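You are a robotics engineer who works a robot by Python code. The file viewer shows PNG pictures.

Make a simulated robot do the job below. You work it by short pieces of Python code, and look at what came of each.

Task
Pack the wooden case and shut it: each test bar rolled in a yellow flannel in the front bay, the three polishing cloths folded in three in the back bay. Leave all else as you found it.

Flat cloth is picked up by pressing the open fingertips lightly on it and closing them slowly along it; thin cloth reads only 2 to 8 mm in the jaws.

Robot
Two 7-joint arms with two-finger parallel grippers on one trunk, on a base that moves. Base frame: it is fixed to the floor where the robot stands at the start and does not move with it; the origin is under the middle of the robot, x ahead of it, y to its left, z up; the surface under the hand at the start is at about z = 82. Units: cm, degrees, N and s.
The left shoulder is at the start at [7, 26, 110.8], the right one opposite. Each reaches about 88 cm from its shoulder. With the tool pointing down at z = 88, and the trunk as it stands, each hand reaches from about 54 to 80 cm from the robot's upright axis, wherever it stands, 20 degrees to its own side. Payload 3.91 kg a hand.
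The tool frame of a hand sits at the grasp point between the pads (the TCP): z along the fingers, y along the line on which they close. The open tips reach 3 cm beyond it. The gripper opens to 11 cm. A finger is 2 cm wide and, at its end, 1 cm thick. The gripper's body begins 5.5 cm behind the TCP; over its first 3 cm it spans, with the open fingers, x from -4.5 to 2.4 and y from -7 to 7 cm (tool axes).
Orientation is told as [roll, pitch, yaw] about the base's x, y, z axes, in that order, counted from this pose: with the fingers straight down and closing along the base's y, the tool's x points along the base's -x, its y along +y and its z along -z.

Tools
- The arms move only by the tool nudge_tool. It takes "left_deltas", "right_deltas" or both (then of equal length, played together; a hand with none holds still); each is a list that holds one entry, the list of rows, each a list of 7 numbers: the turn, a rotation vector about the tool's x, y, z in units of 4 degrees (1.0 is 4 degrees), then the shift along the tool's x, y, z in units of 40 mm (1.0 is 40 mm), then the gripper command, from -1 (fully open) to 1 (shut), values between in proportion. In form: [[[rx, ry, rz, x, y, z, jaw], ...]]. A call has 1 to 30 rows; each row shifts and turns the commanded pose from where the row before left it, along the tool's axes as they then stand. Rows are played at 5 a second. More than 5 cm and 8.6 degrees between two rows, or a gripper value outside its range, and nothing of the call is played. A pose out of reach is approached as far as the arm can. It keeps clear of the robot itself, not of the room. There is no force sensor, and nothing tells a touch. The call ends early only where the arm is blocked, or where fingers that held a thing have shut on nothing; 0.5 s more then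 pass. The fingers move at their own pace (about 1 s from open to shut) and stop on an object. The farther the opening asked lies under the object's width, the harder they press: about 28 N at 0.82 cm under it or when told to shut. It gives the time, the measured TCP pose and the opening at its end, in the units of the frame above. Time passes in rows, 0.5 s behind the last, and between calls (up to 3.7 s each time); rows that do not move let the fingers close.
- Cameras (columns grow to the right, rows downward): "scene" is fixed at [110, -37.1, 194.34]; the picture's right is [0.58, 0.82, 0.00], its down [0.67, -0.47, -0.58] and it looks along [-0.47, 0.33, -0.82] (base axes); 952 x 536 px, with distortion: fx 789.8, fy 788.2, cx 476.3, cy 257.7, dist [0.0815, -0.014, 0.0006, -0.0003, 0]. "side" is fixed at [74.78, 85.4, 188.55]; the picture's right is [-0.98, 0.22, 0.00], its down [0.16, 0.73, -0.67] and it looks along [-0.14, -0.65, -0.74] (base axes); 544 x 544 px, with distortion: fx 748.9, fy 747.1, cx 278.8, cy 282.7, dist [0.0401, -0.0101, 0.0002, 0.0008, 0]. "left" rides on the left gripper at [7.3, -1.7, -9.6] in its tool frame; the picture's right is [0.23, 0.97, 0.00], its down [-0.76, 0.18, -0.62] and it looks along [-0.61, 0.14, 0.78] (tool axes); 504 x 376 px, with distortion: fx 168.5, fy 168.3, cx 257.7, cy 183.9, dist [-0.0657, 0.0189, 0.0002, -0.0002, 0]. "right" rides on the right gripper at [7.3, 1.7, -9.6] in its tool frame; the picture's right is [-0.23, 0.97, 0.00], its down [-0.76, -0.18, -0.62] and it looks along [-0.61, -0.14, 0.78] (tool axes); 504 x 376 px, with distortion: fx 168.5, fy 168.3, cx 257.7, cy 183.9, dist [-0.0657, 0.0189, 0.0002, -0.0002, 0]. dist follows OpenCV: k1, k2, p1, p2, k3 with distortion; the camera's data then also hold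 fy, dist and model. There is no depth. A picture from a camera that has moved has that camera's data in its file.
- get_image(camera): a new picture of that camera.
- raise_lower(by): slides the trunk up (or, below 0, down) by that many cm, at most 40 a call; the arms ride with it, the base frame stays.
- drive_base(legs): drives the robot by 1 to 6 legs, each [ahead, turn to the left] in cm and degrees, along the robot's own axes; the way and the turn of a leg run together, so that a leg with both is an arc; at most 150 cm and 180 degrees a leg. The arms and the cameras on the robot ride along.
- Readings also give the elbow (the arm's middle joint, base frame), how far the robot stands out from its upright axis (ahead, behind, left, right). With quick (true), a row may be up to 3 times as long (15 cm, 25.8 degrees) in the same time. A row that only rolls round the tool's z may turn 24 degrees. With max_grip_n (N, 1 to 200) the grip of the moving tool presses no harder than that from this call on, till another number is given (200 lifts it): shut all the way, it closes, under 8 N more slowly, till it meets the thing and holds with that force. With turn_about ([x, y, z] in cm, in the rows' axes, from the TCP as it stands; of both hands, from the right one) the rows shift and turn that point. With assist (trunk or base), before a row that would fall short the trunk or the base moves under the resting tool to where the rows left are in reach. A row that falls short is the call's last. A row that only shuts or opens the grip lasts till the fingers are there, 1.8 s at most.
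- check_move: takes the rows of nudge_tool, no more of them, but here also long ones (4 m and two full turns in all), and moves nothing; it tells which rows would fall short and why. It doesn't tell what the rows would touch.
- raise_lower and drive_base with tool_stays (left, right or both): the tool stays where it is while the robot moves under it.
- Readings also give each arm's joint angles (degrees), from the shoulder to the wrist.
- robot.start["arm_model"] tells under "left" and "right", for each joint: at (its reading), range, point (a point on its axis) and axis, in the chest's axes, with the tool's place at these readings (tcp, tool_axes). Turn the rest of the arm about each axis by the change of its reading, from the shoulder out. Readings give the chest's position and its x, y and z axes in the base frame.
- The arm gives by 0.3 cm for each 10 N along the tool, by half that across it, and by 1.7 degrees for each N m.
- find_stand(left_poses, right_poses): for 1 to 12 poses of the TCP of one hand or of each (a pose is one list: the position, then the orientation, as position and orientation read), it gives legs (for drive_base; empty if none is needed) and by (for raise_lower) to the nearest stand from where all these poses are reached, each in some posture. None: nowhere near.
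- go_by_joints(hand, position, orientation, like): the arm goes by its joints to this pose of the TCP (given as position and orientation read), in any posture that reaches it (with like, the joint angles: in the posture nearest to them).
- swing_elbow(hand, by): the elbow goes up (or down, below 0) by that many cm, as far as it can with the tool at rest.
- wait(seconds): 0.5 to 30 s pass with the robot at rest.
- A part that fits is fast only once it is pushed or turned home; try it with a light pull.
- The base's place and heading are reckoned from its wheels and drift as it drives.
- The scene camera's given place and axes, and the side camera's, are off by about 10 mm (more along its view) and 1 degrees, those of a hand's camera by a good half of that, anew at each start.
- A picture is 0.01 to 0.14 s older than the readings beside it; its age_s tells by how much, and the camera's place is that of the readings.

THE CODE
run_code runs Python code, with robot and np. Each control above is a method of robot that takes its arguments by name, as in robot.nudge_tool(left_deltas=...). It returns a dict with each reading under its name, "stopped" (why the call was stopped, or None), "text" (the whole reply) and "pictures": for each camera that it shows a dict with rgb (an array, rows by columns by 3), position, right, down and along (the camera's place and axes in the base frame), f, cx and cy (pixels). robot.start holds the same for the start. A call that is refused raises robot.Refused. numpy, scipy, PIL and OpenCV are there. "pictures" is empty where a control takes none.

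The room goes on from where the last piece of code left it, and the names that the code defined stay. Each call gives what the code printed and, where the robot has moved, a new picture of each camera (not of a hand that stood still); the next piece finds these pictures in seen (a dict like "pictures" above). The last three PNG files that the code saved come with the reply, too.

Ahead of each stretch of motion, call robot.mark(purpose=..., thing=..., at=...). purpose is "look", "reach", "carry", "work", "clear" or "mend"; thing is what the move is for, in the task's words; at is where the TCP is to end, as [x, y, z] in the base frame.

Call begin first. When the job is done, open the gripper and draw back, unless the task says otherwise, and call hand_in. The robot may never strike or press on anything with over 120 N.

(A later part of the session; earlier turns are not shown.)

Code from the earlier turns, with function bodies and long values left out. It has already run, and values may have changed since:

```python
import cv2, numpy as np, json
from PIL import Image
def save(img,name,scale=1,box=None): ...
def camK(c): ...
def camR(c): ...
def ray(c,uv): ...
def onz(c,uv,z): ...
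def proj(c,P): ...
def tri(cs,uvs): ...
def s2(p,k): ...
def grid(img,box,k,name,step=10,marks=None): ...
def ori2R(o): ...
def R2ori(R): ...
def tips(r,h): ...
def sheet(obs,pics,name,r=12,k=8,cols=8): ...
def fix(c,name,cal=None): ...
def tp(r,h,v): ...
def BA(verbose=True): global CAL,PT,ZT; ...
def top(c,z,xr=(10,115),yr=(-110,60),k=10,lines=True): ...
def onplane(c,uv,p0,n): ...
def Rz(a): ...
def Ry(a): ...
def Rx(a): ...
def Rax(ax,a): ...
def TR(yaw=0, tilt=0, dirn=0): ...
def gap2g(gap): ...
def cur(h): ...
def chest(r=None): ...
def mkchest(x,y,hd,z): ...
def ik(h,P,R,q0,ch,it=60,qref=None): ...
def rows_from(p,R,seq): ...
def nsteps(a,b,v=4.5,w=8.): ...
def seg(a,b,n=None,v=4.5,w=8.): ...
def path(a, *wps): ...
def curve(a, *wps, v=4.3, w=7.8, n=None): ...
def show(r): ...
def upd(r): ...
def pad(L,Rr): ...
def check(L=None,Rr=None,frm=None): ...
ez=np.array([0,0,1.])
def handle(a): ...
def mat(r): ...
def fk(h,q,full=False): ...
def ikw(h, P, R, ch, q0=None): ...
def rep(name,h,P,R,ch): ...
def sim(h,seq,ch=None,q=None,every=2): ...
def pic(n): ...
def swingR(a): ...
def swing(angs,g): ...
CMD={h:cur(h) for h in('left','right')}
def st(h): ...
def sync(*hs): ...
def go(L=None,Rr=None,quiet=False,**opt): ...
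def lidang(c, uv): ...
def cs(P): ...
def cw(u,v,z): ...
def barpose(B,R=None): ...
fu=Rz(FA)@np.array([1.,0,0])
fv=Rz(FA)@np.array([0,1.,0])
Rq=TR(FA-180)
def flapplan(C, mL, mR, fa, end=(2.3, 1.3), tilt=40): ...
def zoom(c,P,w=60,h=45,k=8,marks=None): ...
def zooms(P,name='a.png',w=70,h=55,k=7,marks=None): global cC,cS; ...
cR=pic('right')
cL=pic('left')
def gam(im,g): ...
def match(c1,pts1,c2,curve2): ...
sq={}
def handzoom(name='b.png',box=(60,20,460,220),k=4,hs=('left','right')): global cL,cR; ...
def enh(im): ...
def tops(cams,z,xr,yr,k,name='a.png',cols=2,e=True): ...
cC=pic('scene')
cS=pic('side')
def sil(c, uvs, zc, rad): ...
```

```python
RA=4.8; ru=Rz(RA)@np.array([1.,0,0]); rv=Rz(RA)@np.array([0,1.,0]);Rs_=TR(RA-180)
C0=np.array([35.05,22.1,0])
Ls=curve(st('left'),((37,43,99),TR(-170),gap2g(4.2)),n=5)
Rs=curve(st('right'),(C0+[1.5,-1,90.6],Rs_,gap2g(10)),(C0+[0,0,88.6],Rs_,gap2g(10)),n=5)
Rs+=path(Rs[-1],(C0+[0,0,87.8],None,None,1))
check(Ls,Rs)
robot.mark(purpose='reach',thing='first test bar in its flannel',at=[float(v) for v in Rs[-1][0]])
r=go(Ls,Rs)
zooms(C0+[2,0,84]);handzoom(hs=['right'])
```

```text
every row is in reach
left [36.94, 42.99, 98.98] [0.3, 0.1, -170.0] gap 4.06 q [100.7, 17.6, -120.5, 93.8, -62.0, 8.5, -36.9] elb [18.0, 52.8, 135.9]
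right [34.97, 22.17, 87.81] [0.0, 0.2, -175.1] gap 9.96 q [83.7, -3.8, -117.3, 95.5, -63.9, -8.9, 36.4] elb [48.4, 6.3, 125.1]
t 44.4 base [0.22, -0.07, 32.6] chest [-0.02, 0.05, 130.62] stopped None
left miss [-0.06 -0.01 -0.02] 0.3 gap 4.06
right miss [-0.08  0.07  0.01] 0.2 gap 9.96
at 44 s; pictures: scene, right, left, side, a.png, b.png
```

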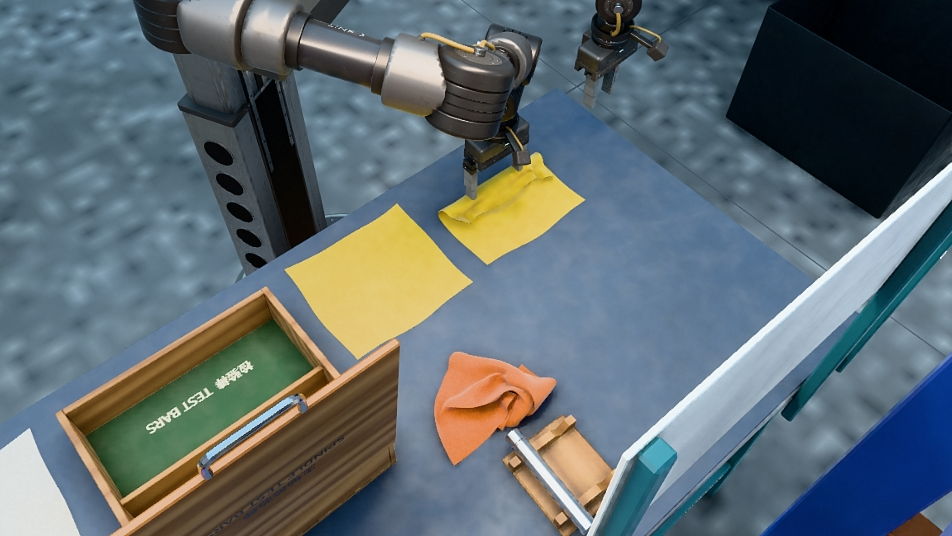

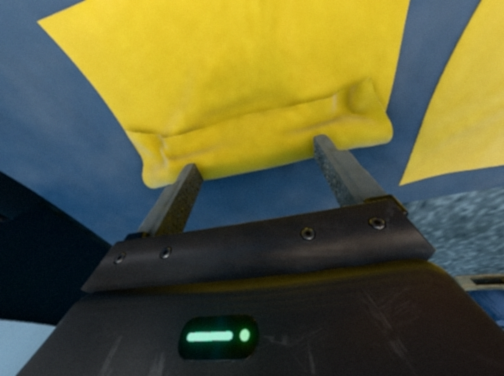

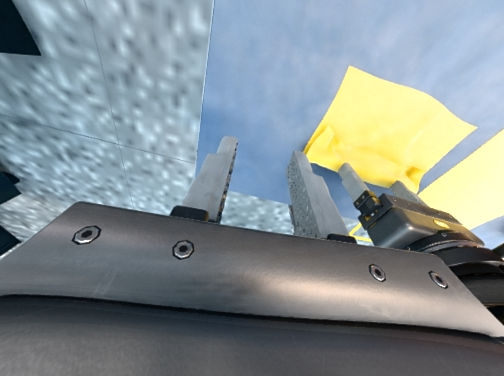

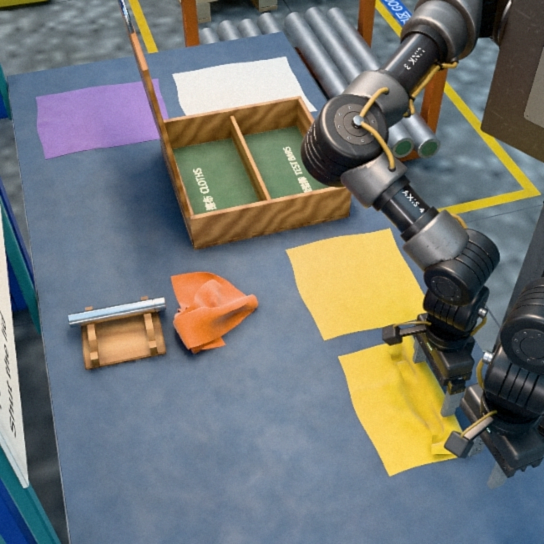

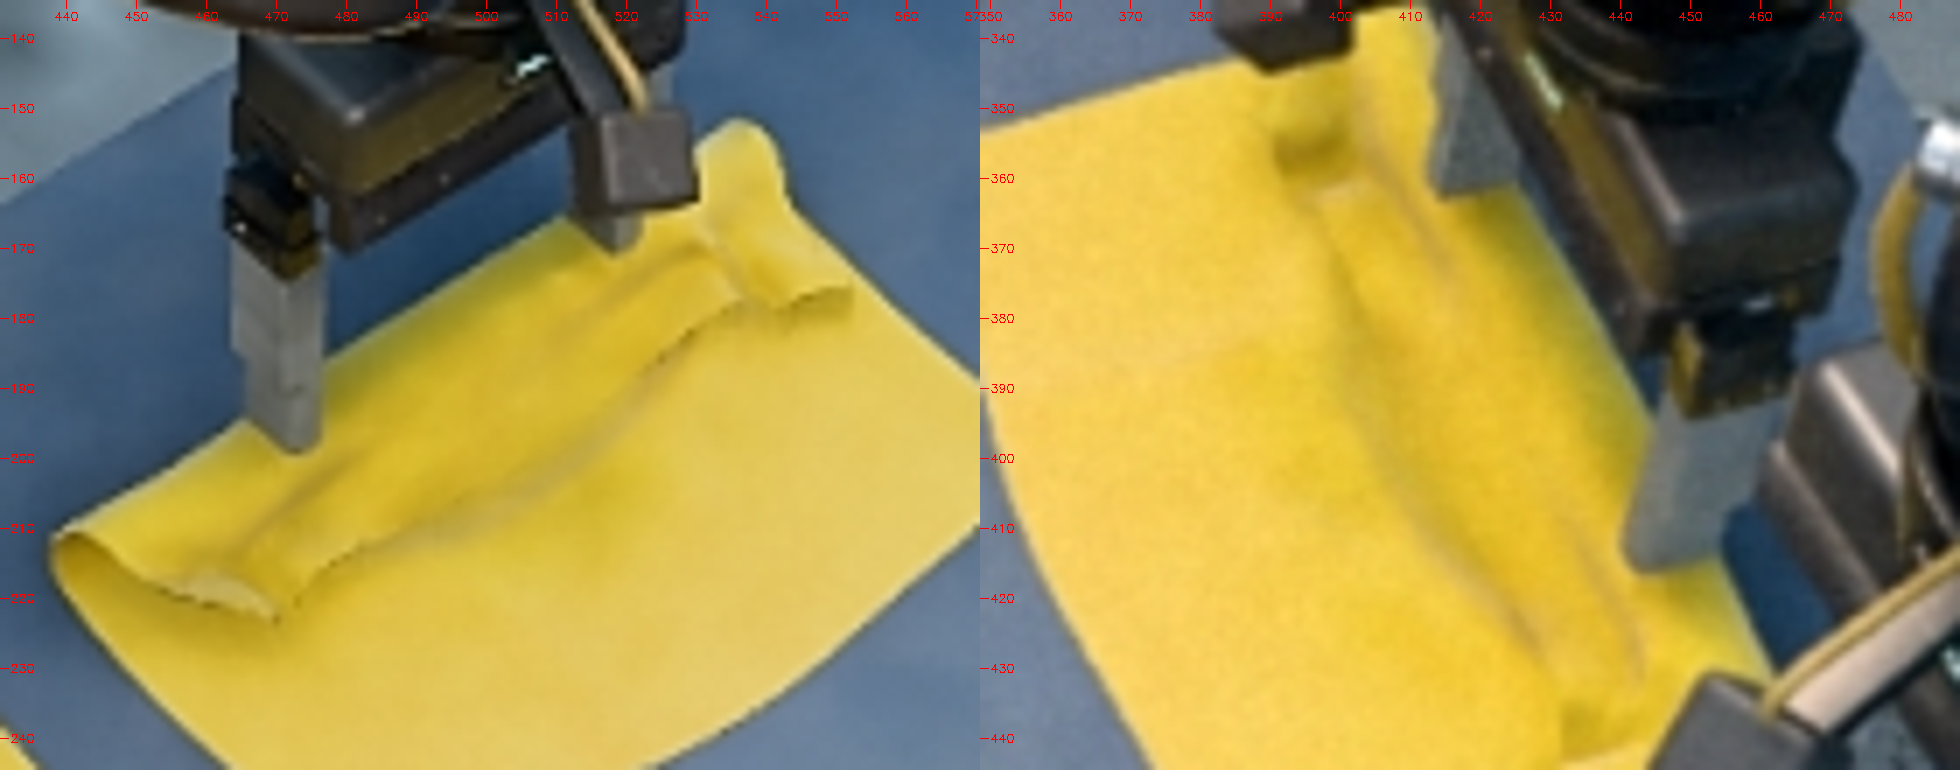

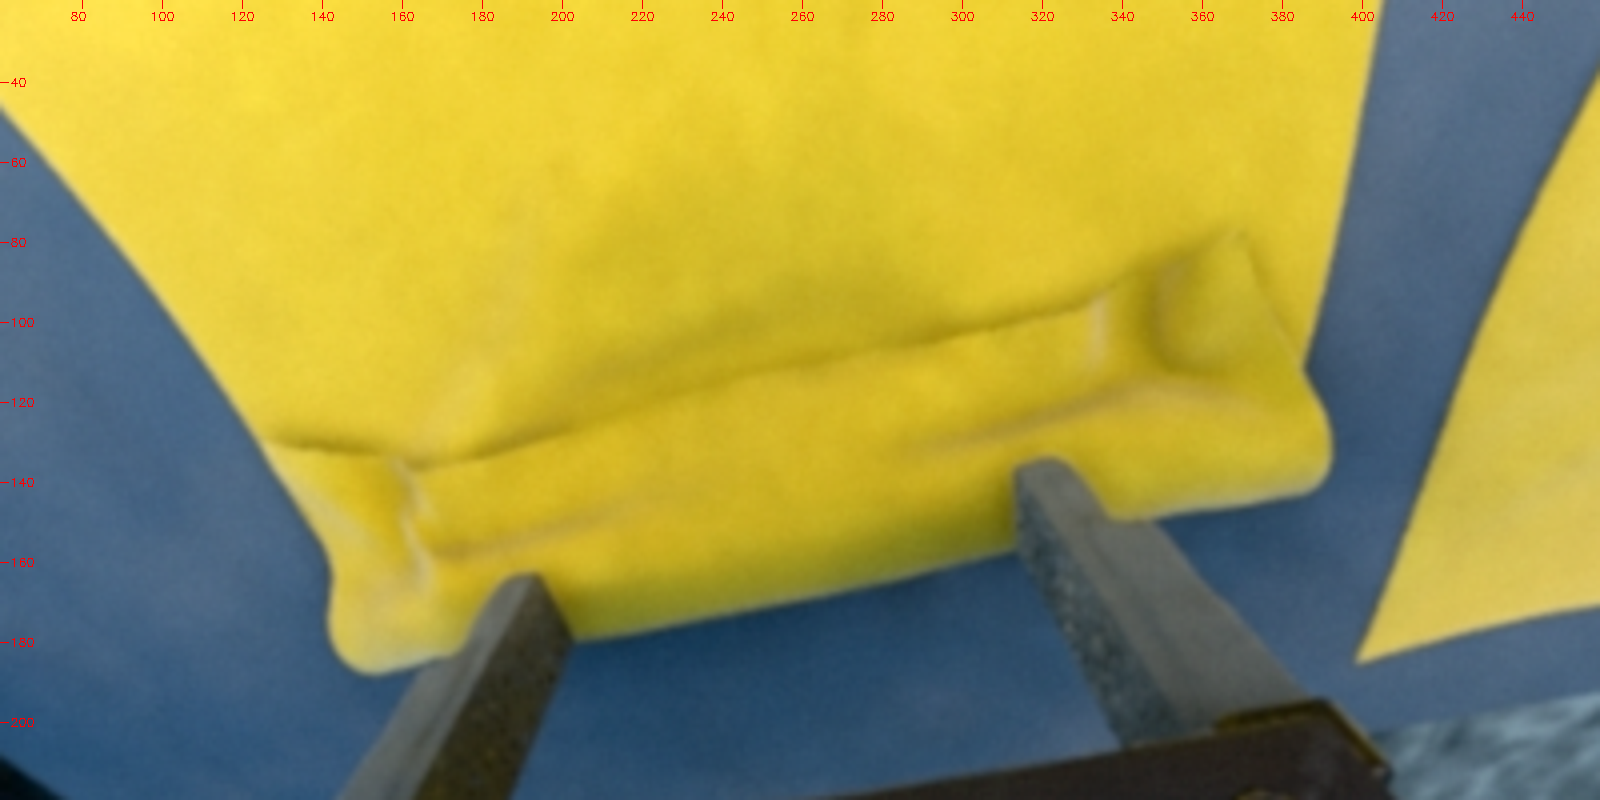

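```python
robot.mark(purpose='work',thing='first test bar in its flannel',at=[float(v) for v in C0-2.6*ru+[0,0,87.4]])
r=go(None,path(st('right'),(C0+[0,0,87.4],None,None,1)),quiet=True)
zc=cur('right')[0][2]; print(zc)
if zc>87.52:
    zp=zc-.28
    r=go(None,path(st('right'),(C0+[0,0,zp]-2.0*ru,None,None,3),(C0+[0,0,zp-.03]-2.7*ru,None,None,1)))
zooms(C0+[2,0,84]);handzoom(hs=['right'])
```

```text
right miss [-0.03  0.06  0.29] 0.3 gap 9.96
87.69
left [36.91, 42.95, 99.0] [0.2, 0.1, -170.0] gap 4.06 q [100.7, 17.6, -120.5, 93.8, -62.0, 8.5, -36.9] elb [18.0, 52.8, 135.9]
right [32.29, 21.9, 87.65] [0.1, 0.4, -175.0] gap 9.96 q [82.6, -6.1, -116.8, 97.6, -65.3, -10.8, 40.6] elb [47.3, 7.3, 124.41]
t 46.2 base [0.22, -0.07, 32.6] chest [-0.05, -0.0, 130.62] stopped None
right miss [-0.07  0.03  0.27] 0.5 gap 9.96
at 47 s; pictures: scene, right, side, a.png, b.png
```

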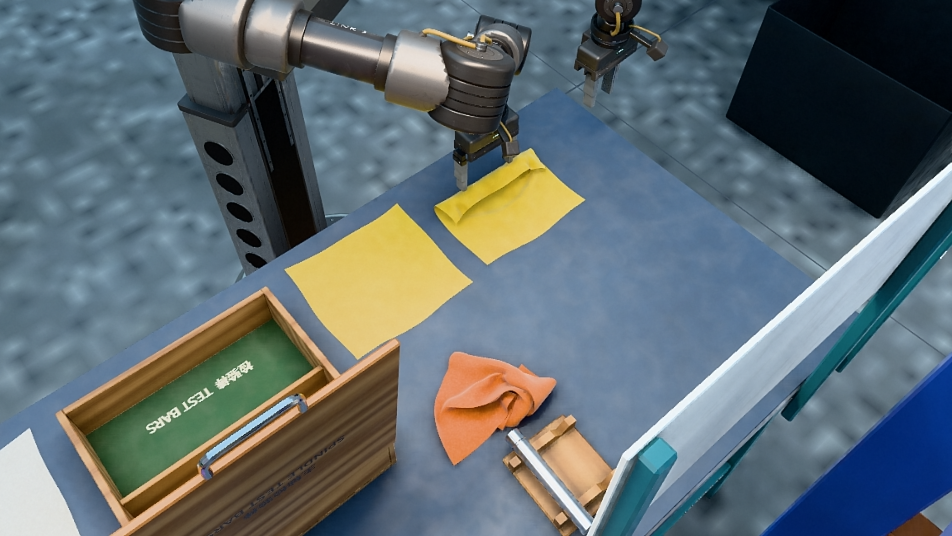

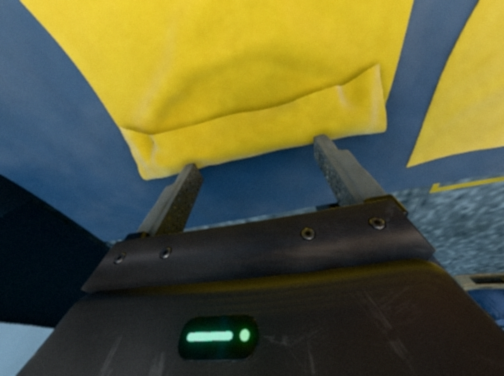

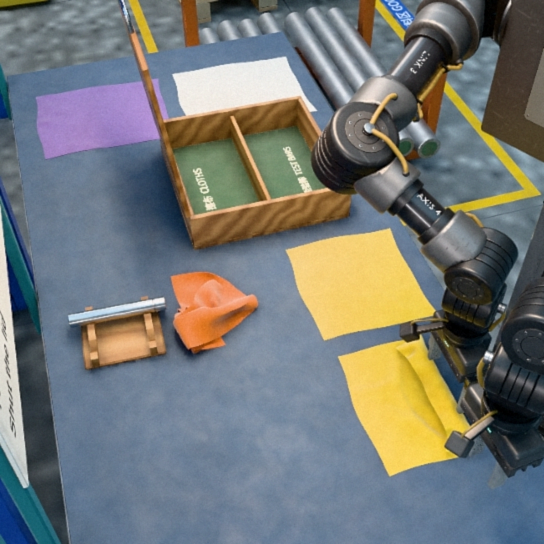

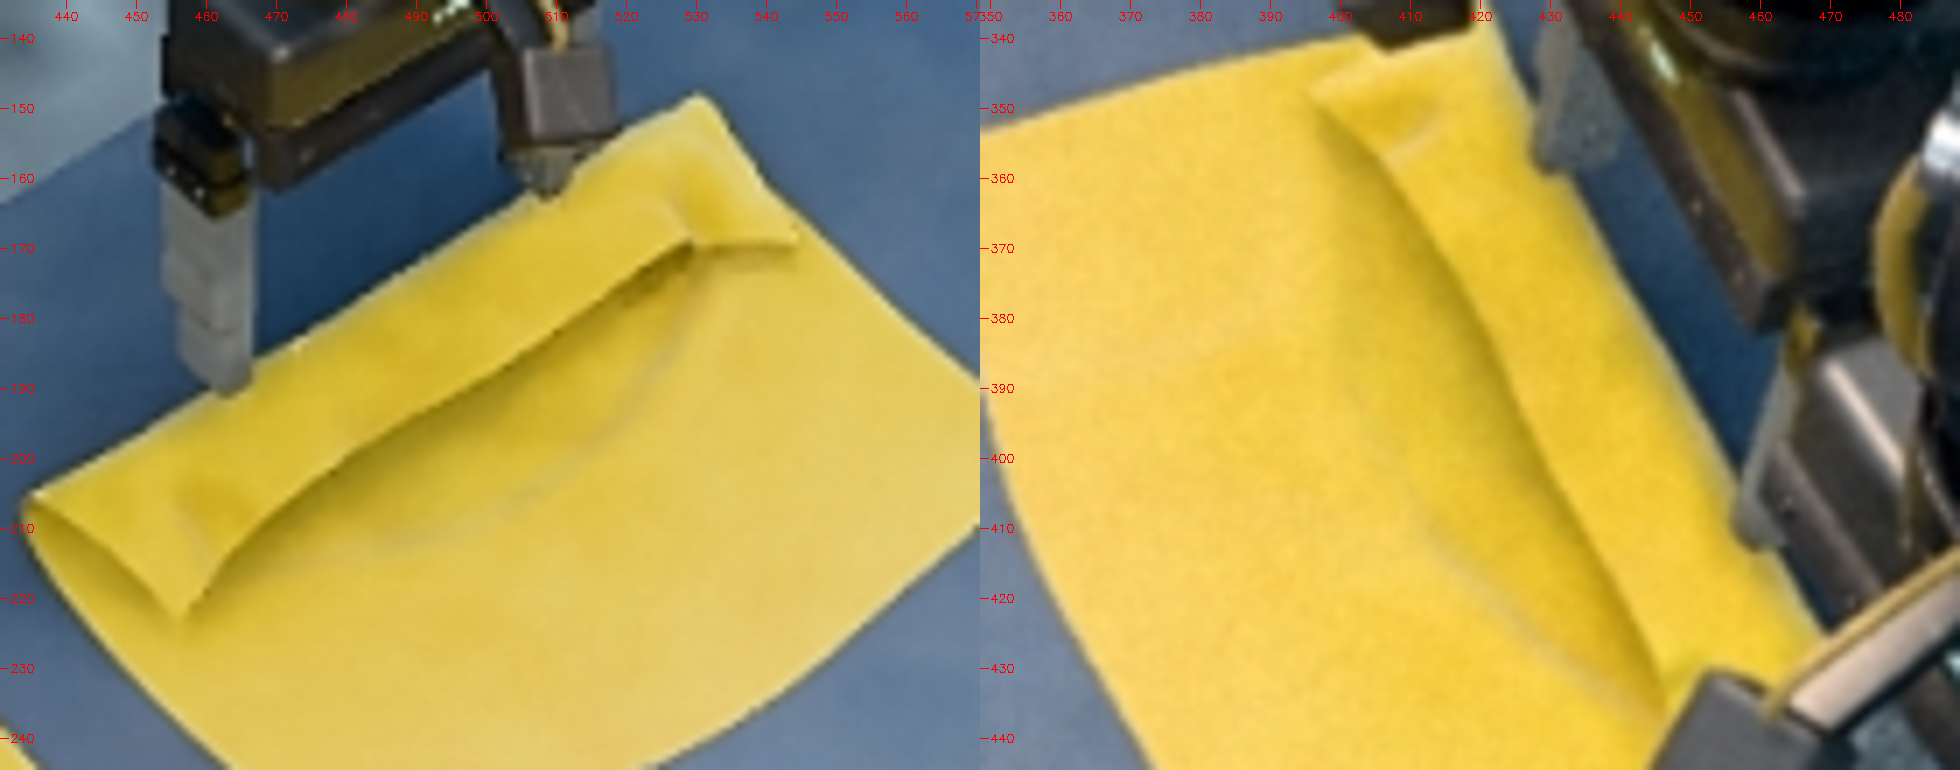

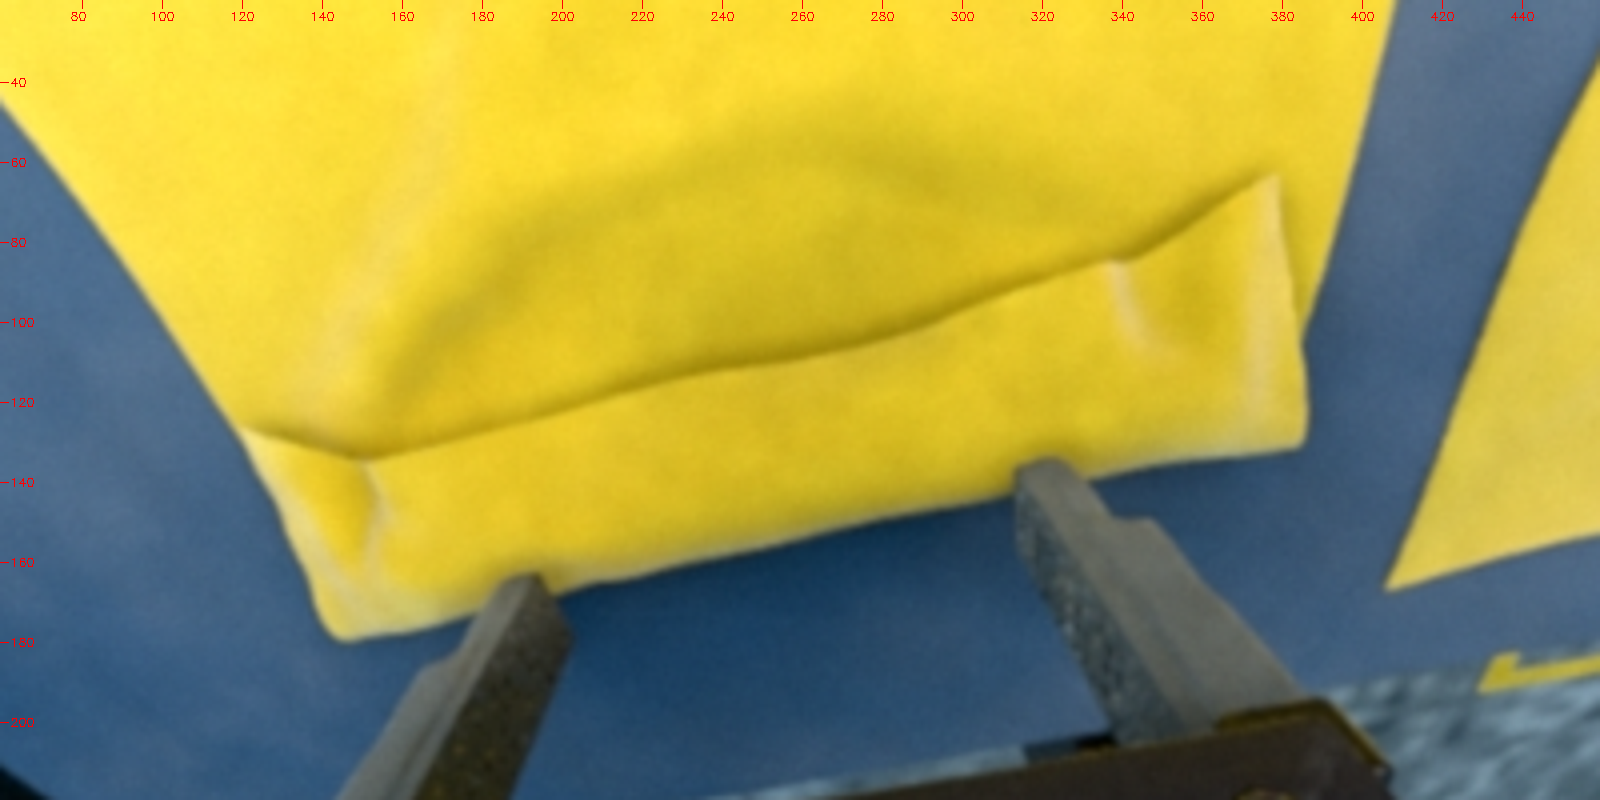

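```python
cR=pic('right')
match(cR,[(152,134),(200,121.5),(240,111),(280,105),(340,85)],cC,[(456,222),(462,213),(470,206),(485,196),(500,186.5),(515,177.5),(529,169.5)])
print(*tri([cR,cC],[(378,63),(456,222.5)]),*tri([cR,cC],[(120,126),(544.5,168.5)]),*tri([cR,cC],[(151,134),(529,169.5)]))
match(cS,[(415,369),(425,391),(435,412),(444,431)],cC,[(456,222),(462,213),(470,206),(485,196),(500,186.5),(515,177.5),(529,169.5)])
print(sil(cR,[(170,175),(240,158),(300,145),(350,135)],83.35,1.4))
```

```text
(152, 134) [([35.6, 29.6, 83.8], np.float64(0.11))]
(200, 121.5) [([35.9, 25.4, 83.8], np.float64(0.03))]
(240, 111) [([36.2, 22.1, 84.1], np.float64(0.03))]
(280, 105) [([36.0, 19.1, 83.3], np.float64(0.0))]
(340, 85) [([36.9, 14.9, 83.9], np.float64(0.0))]
[37.7  11.77 82.56] [0.06 0.06] [36.49 32.7  82.91] [0.05 0.05] [35.62 29.66 83.8 ] [0.11 0.11]
(415, 369) [([34.6, 14.6, 79.1], np.float64(0.01)), ([35.0, 15.3, 80.3], np.float64(0.08)), ([35.0, 15.5, 80.6], np.float64(0.08)), ([35.1, 15.6, 80.8], np.float64(0.08)), ([35.9, 17.0, 82.8], np.float64(0.0))]
(425, 391) [([36.2, 22.4, 84.1], np.float64(0.01))]
(435, 412) [([36.0, 26.6, 84.2], np.float64(0.01))]
(444, 431) [([35.5, 29.7, 83.3], np.float64(0.09))]
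[[32.8  30.03 83.35]
 [33.55 23.04 83.35]
 [34.02 17.84 83.35]
 [34.34 13.76 83.35]]
at 49 s; pictures: none, as the robot has not moved
```

```python
def gripR(h,ra,tilt=0,spread=8):
    rv=Rz(ra)@np.array([0,1.,0]);ru=Rz(ra)@np.array([1.,0,0])
    R=TR(ra-90) if h=='left' else TR(ra+90)
    return Rax(rv,tilt)@Rax(ru,-spread if h=='left' else spread)@R
def tuckplan(C,ra,half=6.0,dep=.6):
    rv=Rz(ra)@np.array([0,1.,0]);ru=Rz(ra)@np.array([1.,0,0]);out={}
    for h,s in(('left',1),('right',-1)):
        def at(du,dz,t,g,h=h,s=s):
            R=gripR(h,ra,t);return (np.array(C)+rv*s*half+ru*du+ez*dz-(3-dep)*R[:,2],R,g)
        out[h]=at
    return out
C1=np.array([35.1,22.1,83.35]);TK=tuckplan(C1,RA)
Rs=path(st('right'),(C0+[0,0,zp]-2.0*ru,None,None,1),(C0+[0,0,zp]+.2*ru,None,None,3),(C0+[0,0,89.5]+.2*ru,None,None,1))
n0=len(Rs)
Rs+=curve(Rs[-1],(C1+[.3,-4,7],TR(-220),gap2g(7)),TK['right'](0,3.5,0,gap2g(4.8)),w=8.4)
Ls=[st('left')]*n0+curve(st('left'),((36,37,95),TR(-125),gap2g(4.8)),TK['left'](0,3.5,0,gap2g(4.8)),n=len(Rs)-n0)
def tk(h): return [TK[h](0,0,0,1),TK[h](0,1.8,14,1),TK[h](0.3,1.8,28,1),TK[h](1.8,.15,20,1)]
print(len(Ls),len(Rs));check(Ls+tk('left'),Rs+tk('right'))
for h,s in(('left',Ls),('right',Rs)): sim(h,s[::3]+tk(h),every=2)
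print(gripR('left',RA)[:,2],gripR('right',RA,20)[:,2])
```

```text
16 16
every row is in reach
1 [37. 43. 99.] err 0.0 m 21 [ 100   18 -120   93  -63    8  -37] [ 18.  53. 136.]
3 [36.72 41.31 97.88] err 0.0 m 20 [  98   17 -118   95  -64    6  -20] [ 18.  53. 134.]
5 [35.46 33.78 92.84] err 0.0 m 21 [  90   12 -115   97  -63   -1   34] [ 21.  50. 129.]
7 [34.57 28.41 85.73] err 0.0 m 25 [  78   10 -113   93  -59   -8   54] [ 21.  49. 122.]
9 [35.98 28.53 87.25] err 0.0 m 13 [  83  -10 -129   58  -69   37   42] [ 27.  38. 124.]
10 [37.17 28.63 85.73] err 0.0 m 17 [  81   -6 -123   64  -65   26   45] [ 26.  40. 123.]
1 [33.06 21.93 87.41] err 0.0 m 18 [  82   -5 -117   97  -65  -10   39] [ 48.   7. 124.]
3 [35.3  20.41 90.03] err 0.0 m 19 [  86   -1 -116  101  -65   -9   56] [ 50.   5. 127.]
5 [35.5  16.84 90.1 ] err 0.0 m 21 [  85    6 -116  111  -63  -15  106] [ 52.   1. 126.]
7 [35.63 15.79 85.73] err 0.0 m 23 [  77   10 -115  110  -61  -26  123] [ 53.  -2. 121.]
9 [37.04 15.91 87.25] err 0.0 m 28 [  74   20 -106   96  -56    8  104] [ 55.  -8. 120.]
10 [38.23 16.01 85.73] err 0.0 m 28 [  74   19 -107   97  -56   -1  104] [ 54.  -8. 119.]
[ 0.01 -0.14 -0.99] [-0.35  0.11 -0.93]
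at 49 s; pictures: scene, side
```

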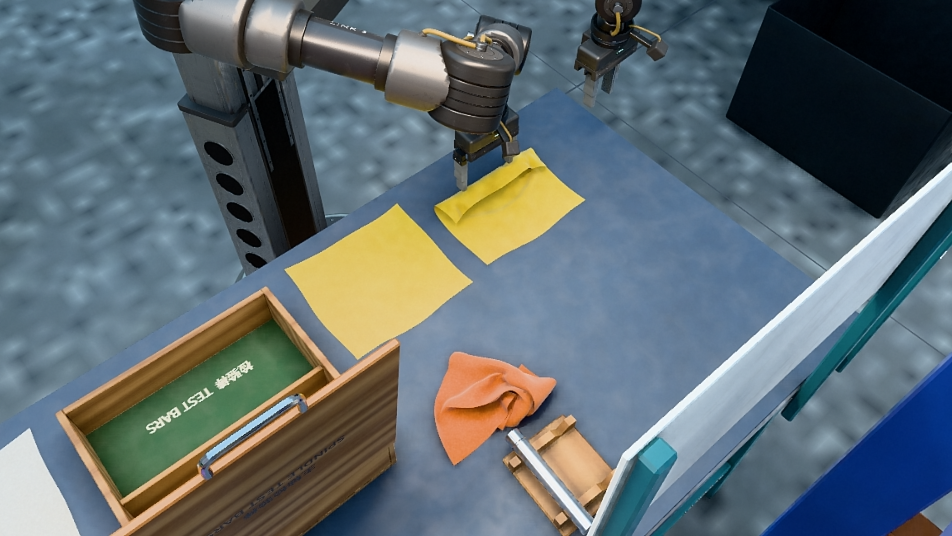

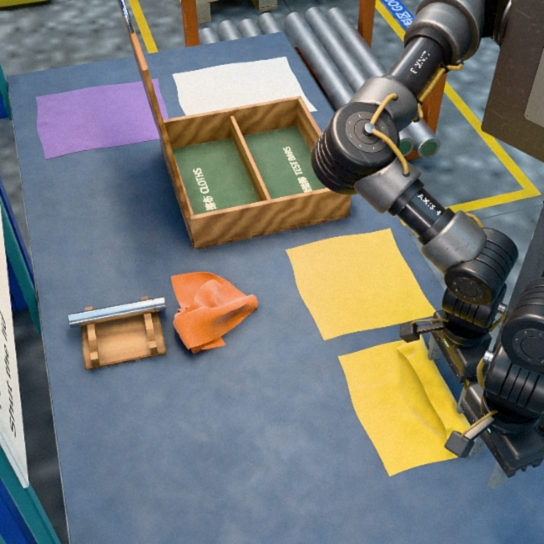

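```python
robot.mark(purpose='work',thing='first test bar in its flannel',at=[float(v) for v in C0+.4*ru+[0,0,87.4]])
r=go(None,path(st('right'),(C0+[0,0,zp]-2.0*ru,None,None,1),(C0+[0,0,zp]+.4*ru,None,None,3)),quiet=True)
zooms(C0+[2,0,84]);handzoom(hs=['right'])
```

```text
right miss [-0.11  0.08  0.29] 0.4 gap 9.96
at 51 s; pictures: scene, right, side, a.png, b.png
```

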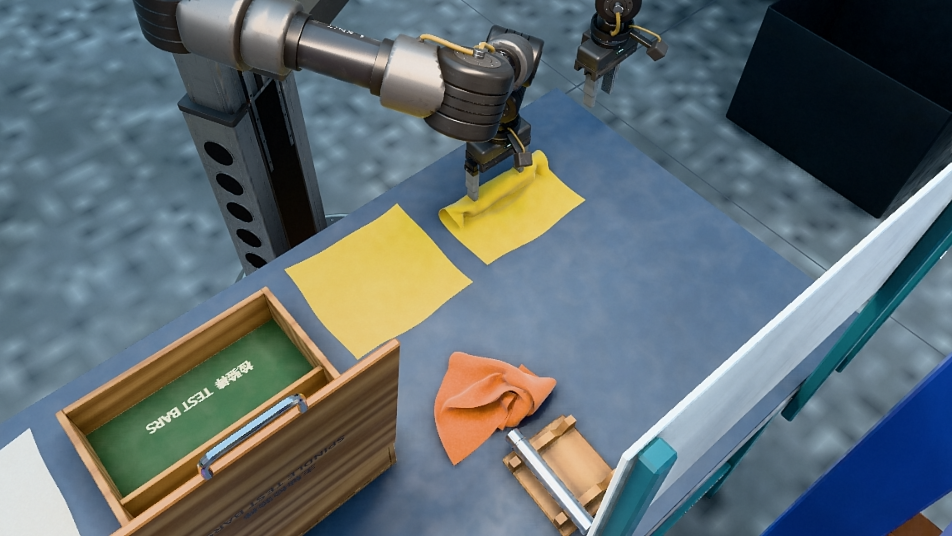

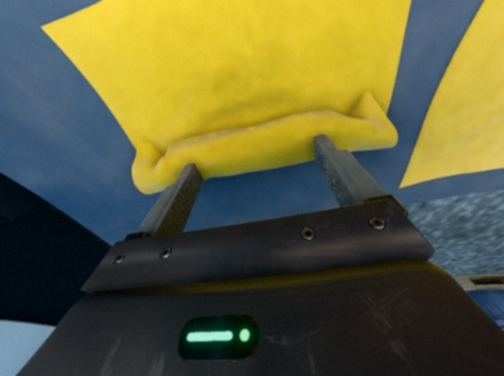

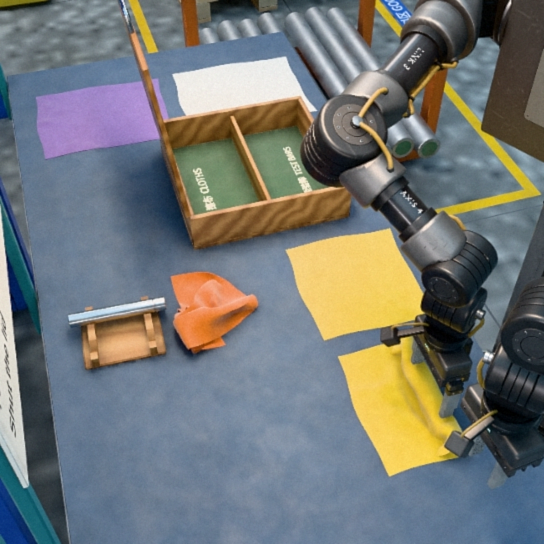

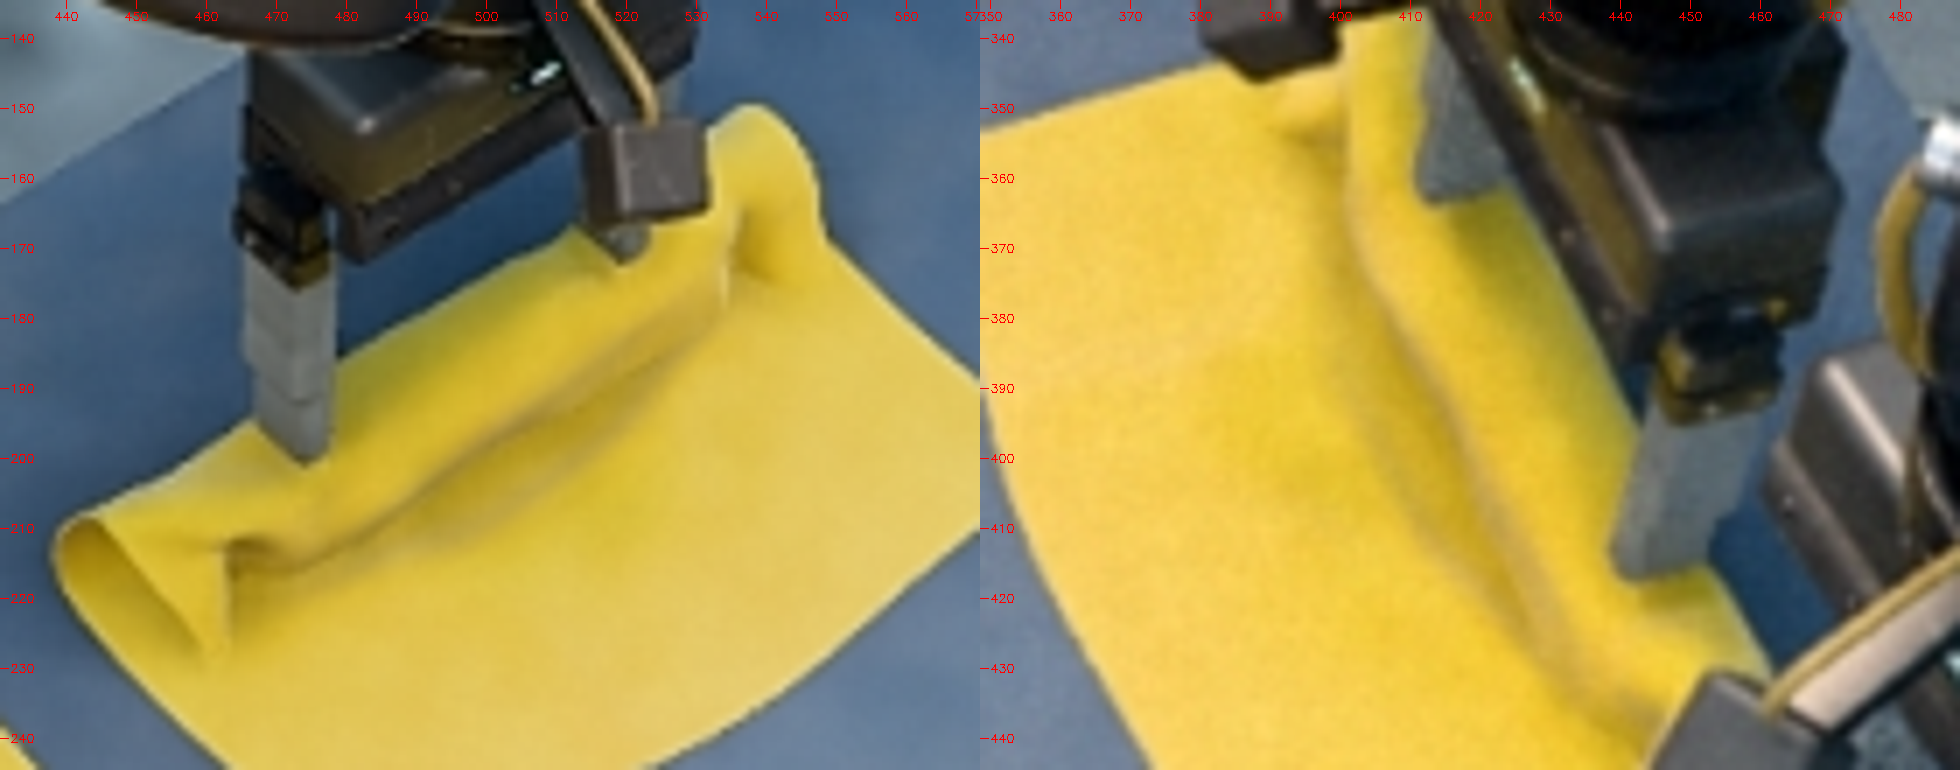

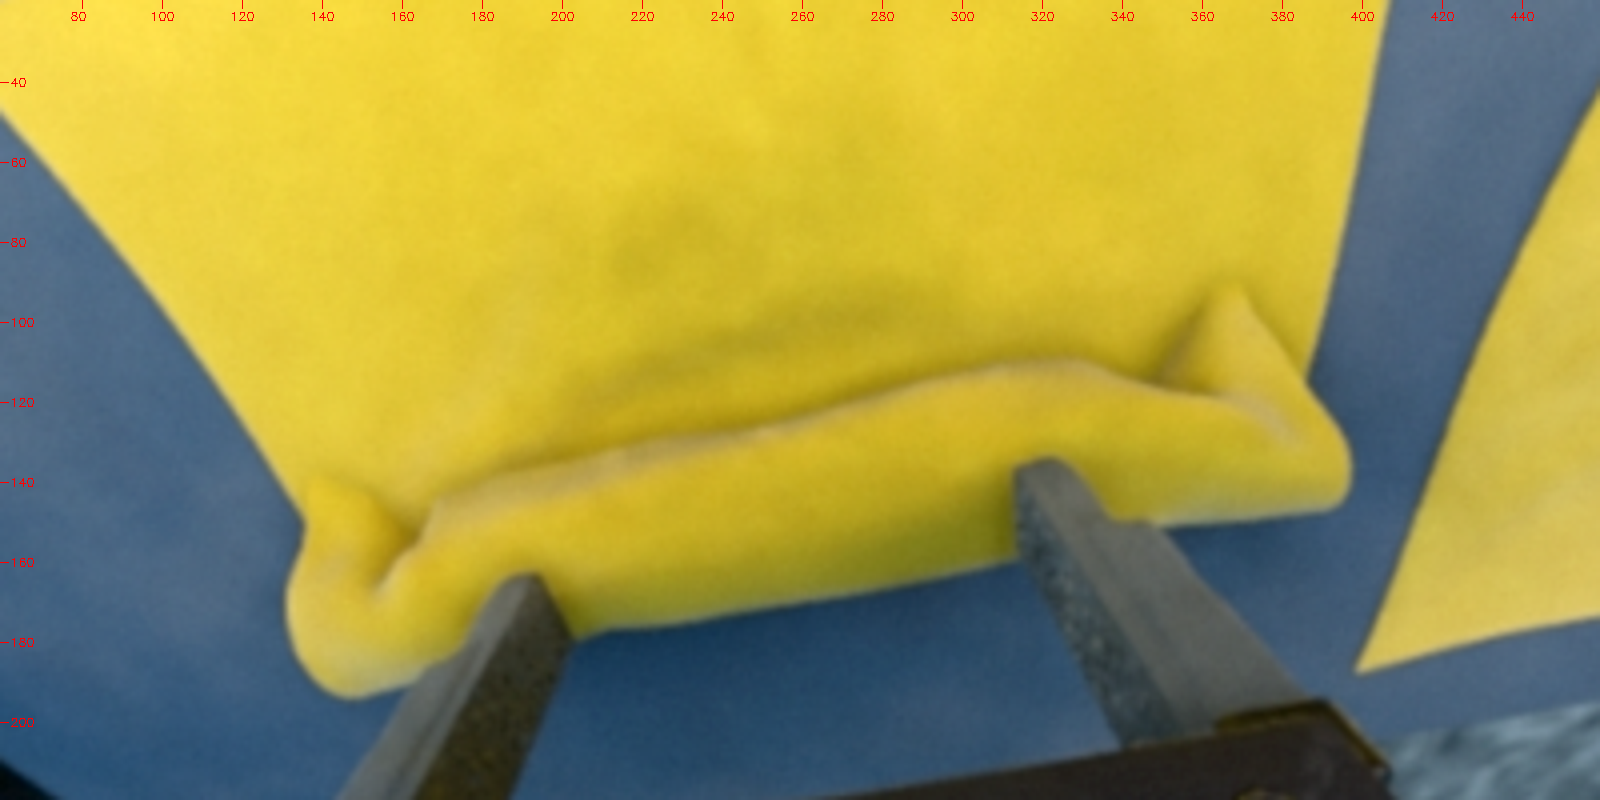

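```python
def stroke(C,ra,ztop,Rr,Rt,s0,s1,press=.3,ds=.55,zrise=0.,gap=10):
    # C: roll centre (xy) when the finger's front corner is on top (s=0); s: advance of the roll
    ru=Rz(ra)@np.array([1.,0,0]);R=TR(ra-180);sf=2*Rr/Rt;out=[]
    n=max(1,int(np.ceil(abs(s1-s0)/ds)))
    for s in np.linspace(s0,s1,n+1):
        if s<0: a=s/Rr;u=s+Rt*np.sin(a)-1
        elif s<sf: a=0;u=s+s*Rt/Rr-1
        else: a=(s-sf)/Rr;u=s+Rt*np.sin(a)+1
        z=ztop-Rt*(1-np.cos(a))+zrise*(s-s0)/(s1-s0)
        out.append((np.array([C[0],C[1],0])+ru*(u-press*np.sin(a/2))+ez*(z+3-press*np.cos(a/2)),R,gap2g(gap)))
    return out
Cs=C0-1.0*ru
sq=stroke(Cs,RA,84.69,1.3,1.36,1.2,3.15,zrise=.08)
print(np.array([s[0] for s in sq]),CMD['right'][0])
r=go(None,sq[1:],quiet=True)
zooms(C0+[3,0,84]);handzoom(hs=['right'])
```

```text
[[35.5  22.14 87.39]
 [36.5  22.22 87.41]
 [37.46 22.3  87.4 ]
 [38.36 22.38 87.24]
 [39.16 22.44 86.93]] [35.45 22.13 87.41]
right miss [-0.08  0.02 -0.05] 0.2 gap 9.96
at 52 s; pictures: scene, right, side, a.png, b.png
```

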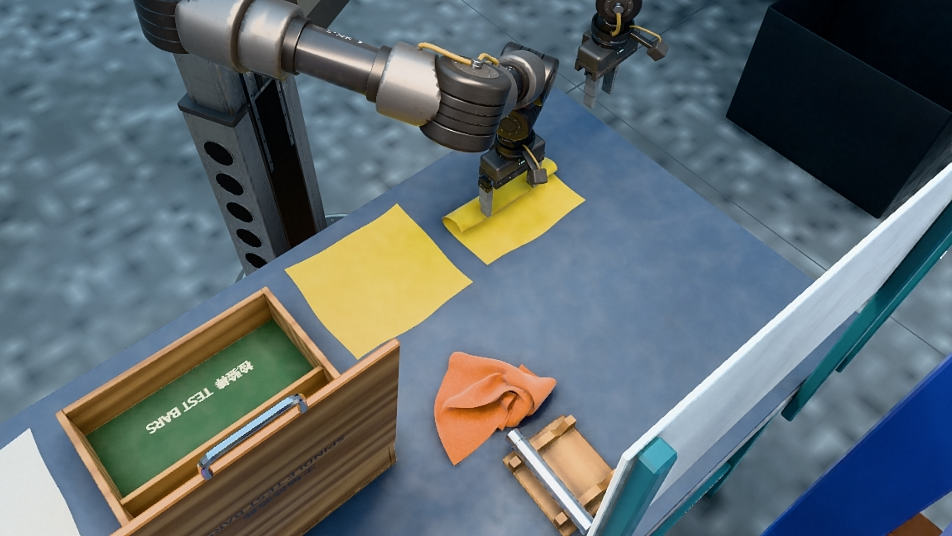

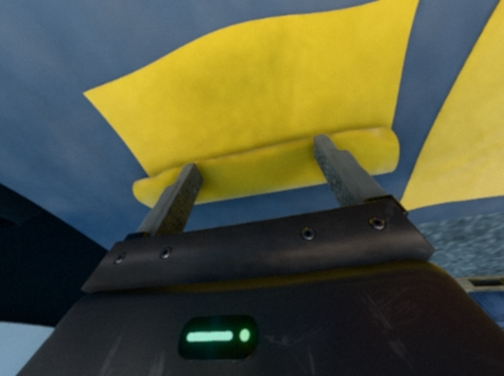

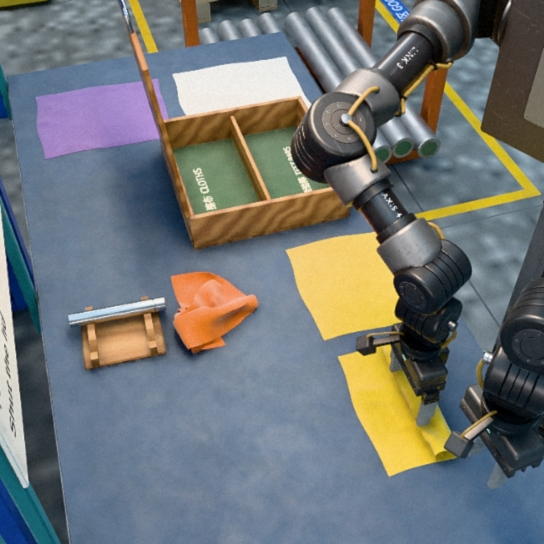

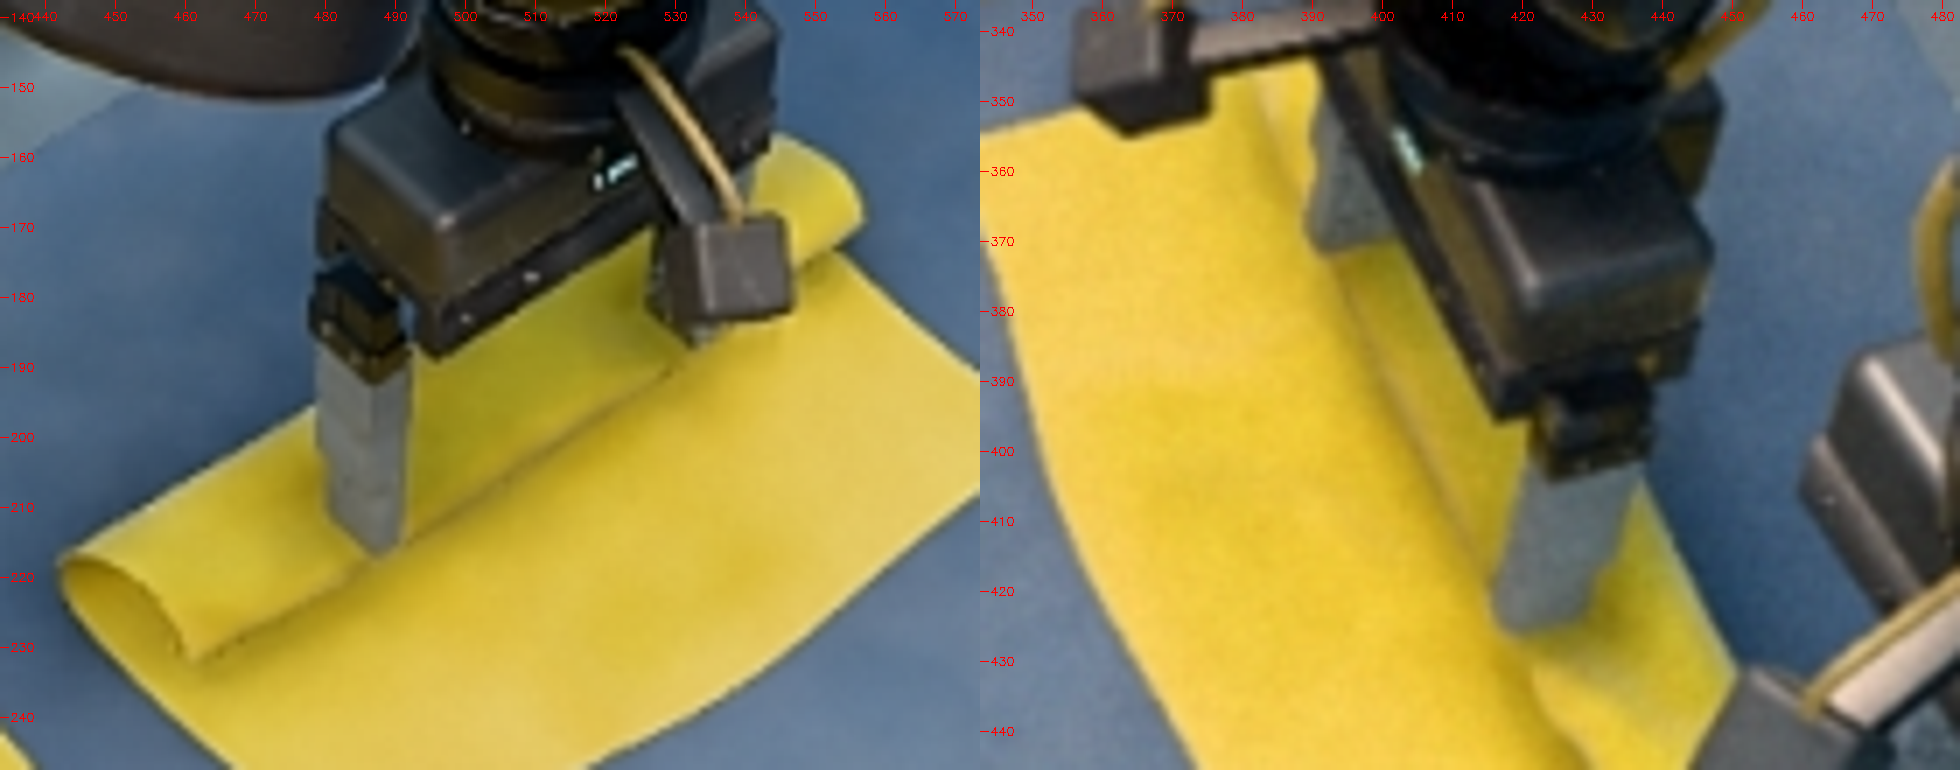

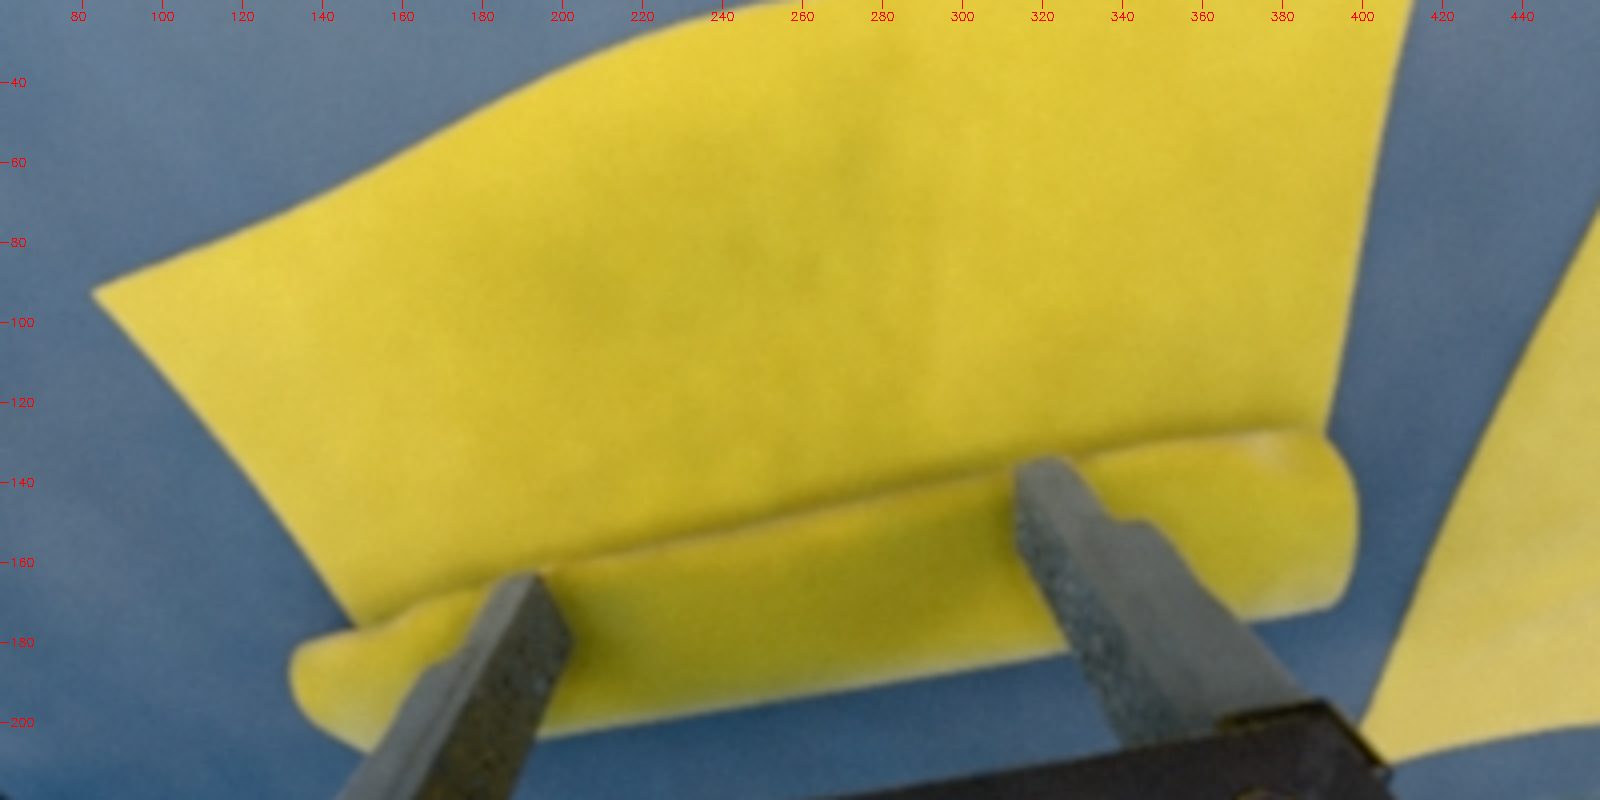

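```python
cR=pic('right')
def outline(C,ra,cams,ys=(-6,0,6),name='a.png',zr=(81.5,87),k=60):
    # cross-section plot: silhouette rays of the yellow roll against the table, from several cameras
    pass
def sect(rays,ra,C,name='a.png'):
    import matplotlib; matplotlib.use('Agg'); import matplotlib.pyplot as plt
    ru=Rz(ra)@np.array([1.,0,0]);rv=Rz(ra)@np.array([0,1.,0]);fig,ax=plt.subplots(figsize=(9,6))
    for (c,uvs,col) in rays:
        p=np.array(c['position'])
        for d in ray(c,uvs):
            q=[p+d*((z-p[2])/d[2]) for z in(81,88)];m=p+d*((83.5-p[2])/d[2])
            u=[(x-C)@ru+C[0] for x in q];ax.plot(u,[81,88],color=col,lw=.8);ax.text(u[1],88,'%.0f'%((m-C)@rv),color=col)
    ax.axhline(82);ax.set_aspect('equal');ax.grid();fig.savefig(name,dpi=110);plt.close(fig)
try:
    sect([(cR,[(210,203),(260,194.5),(320,183.5),(205,159),(260,147),(305,137.5)],'r'),(cC,[(460,206),(475,197),(500,184),(520,173),(475,224),(505,205),(525,192)],'b'),(cS,[(438,408),(446,424),(396,380),(406,400),(415,415)],'g')],RA,C0)
except Exception as e: print(e)
print(sil(cR,[(210,203),(260,194.5),(320,183.5)],83.35,1.4),sil(cC,[(460,206),(475,197),(500,184),(520,173)],83.35,1.4))
```

```text
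No module named 'matplotlib'
[[36.21 27.43 83.35]
 [36.61 22.34 83.35]
 [37.12 16.77 83.35]] [[37.1  13.87 83.35]
 [36.89 17.3  83.35]
 [36.92 22.88 83.35]
 [36.82 27.54 83.35]]
at 52 s; pictures: none, as the robot has not moved
```

```python
def dostroke(h,xc,yc,ra,ztop,Rr,Rt,a0,a1,press=.35,zrise=.1,smax=None,lift=1.3):
    ru=Rz(ra)@np.array([1.,0,0]);s0=-np.radians(a0)*Rr;s1=2*Rr/Rt+np.radians(a1)*Rr
    if smax is not None: s1=min(s1,s0+smax)
    sq=stroke(np.array([xc,yc,0])-ru*s0,ra,ztop,Rr,Rt,s0,s1,press=press,zrise=zrise)
    P=CMD[h][0];zl=ztop+3+lift
    pre=path(st(h),((P[0]-.3,P[1],zl),None,None,1),((sq[0][0][0]-.2,sq[0][0][1],zl),sq[0][1],sq[0][2],2),(sq[0][0]+[-.1,0,.5],None,None,1))
    robot.mark(purpose='work',thing='test bar, rolling it in its flannel',at=[float(v) for v in sq[-1][0]])
    r=go(**{'L' if h=='left' else 'Rr':pre+sq},quiet=True)
    e=np.array([xc,yc,0])+ru*(s1-s0);print('roll should be at',e,'tip z',cur(h)[0][2]-3);return e
e=dostroke('right',36.7,22.25,RA,84.7,1.3,1.37,30,15,zrise=.15)
zooms(e+[0,0,84]);handzoom(hs=['right'])
```

```text
right miss [0.1  0.06 0.19] 0.4 gap 9.96
roll should be at [39.61 22.49  0.  ] tip z 84.65
at 56 s; pictures: scene, right, side, a.png, b.png
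```

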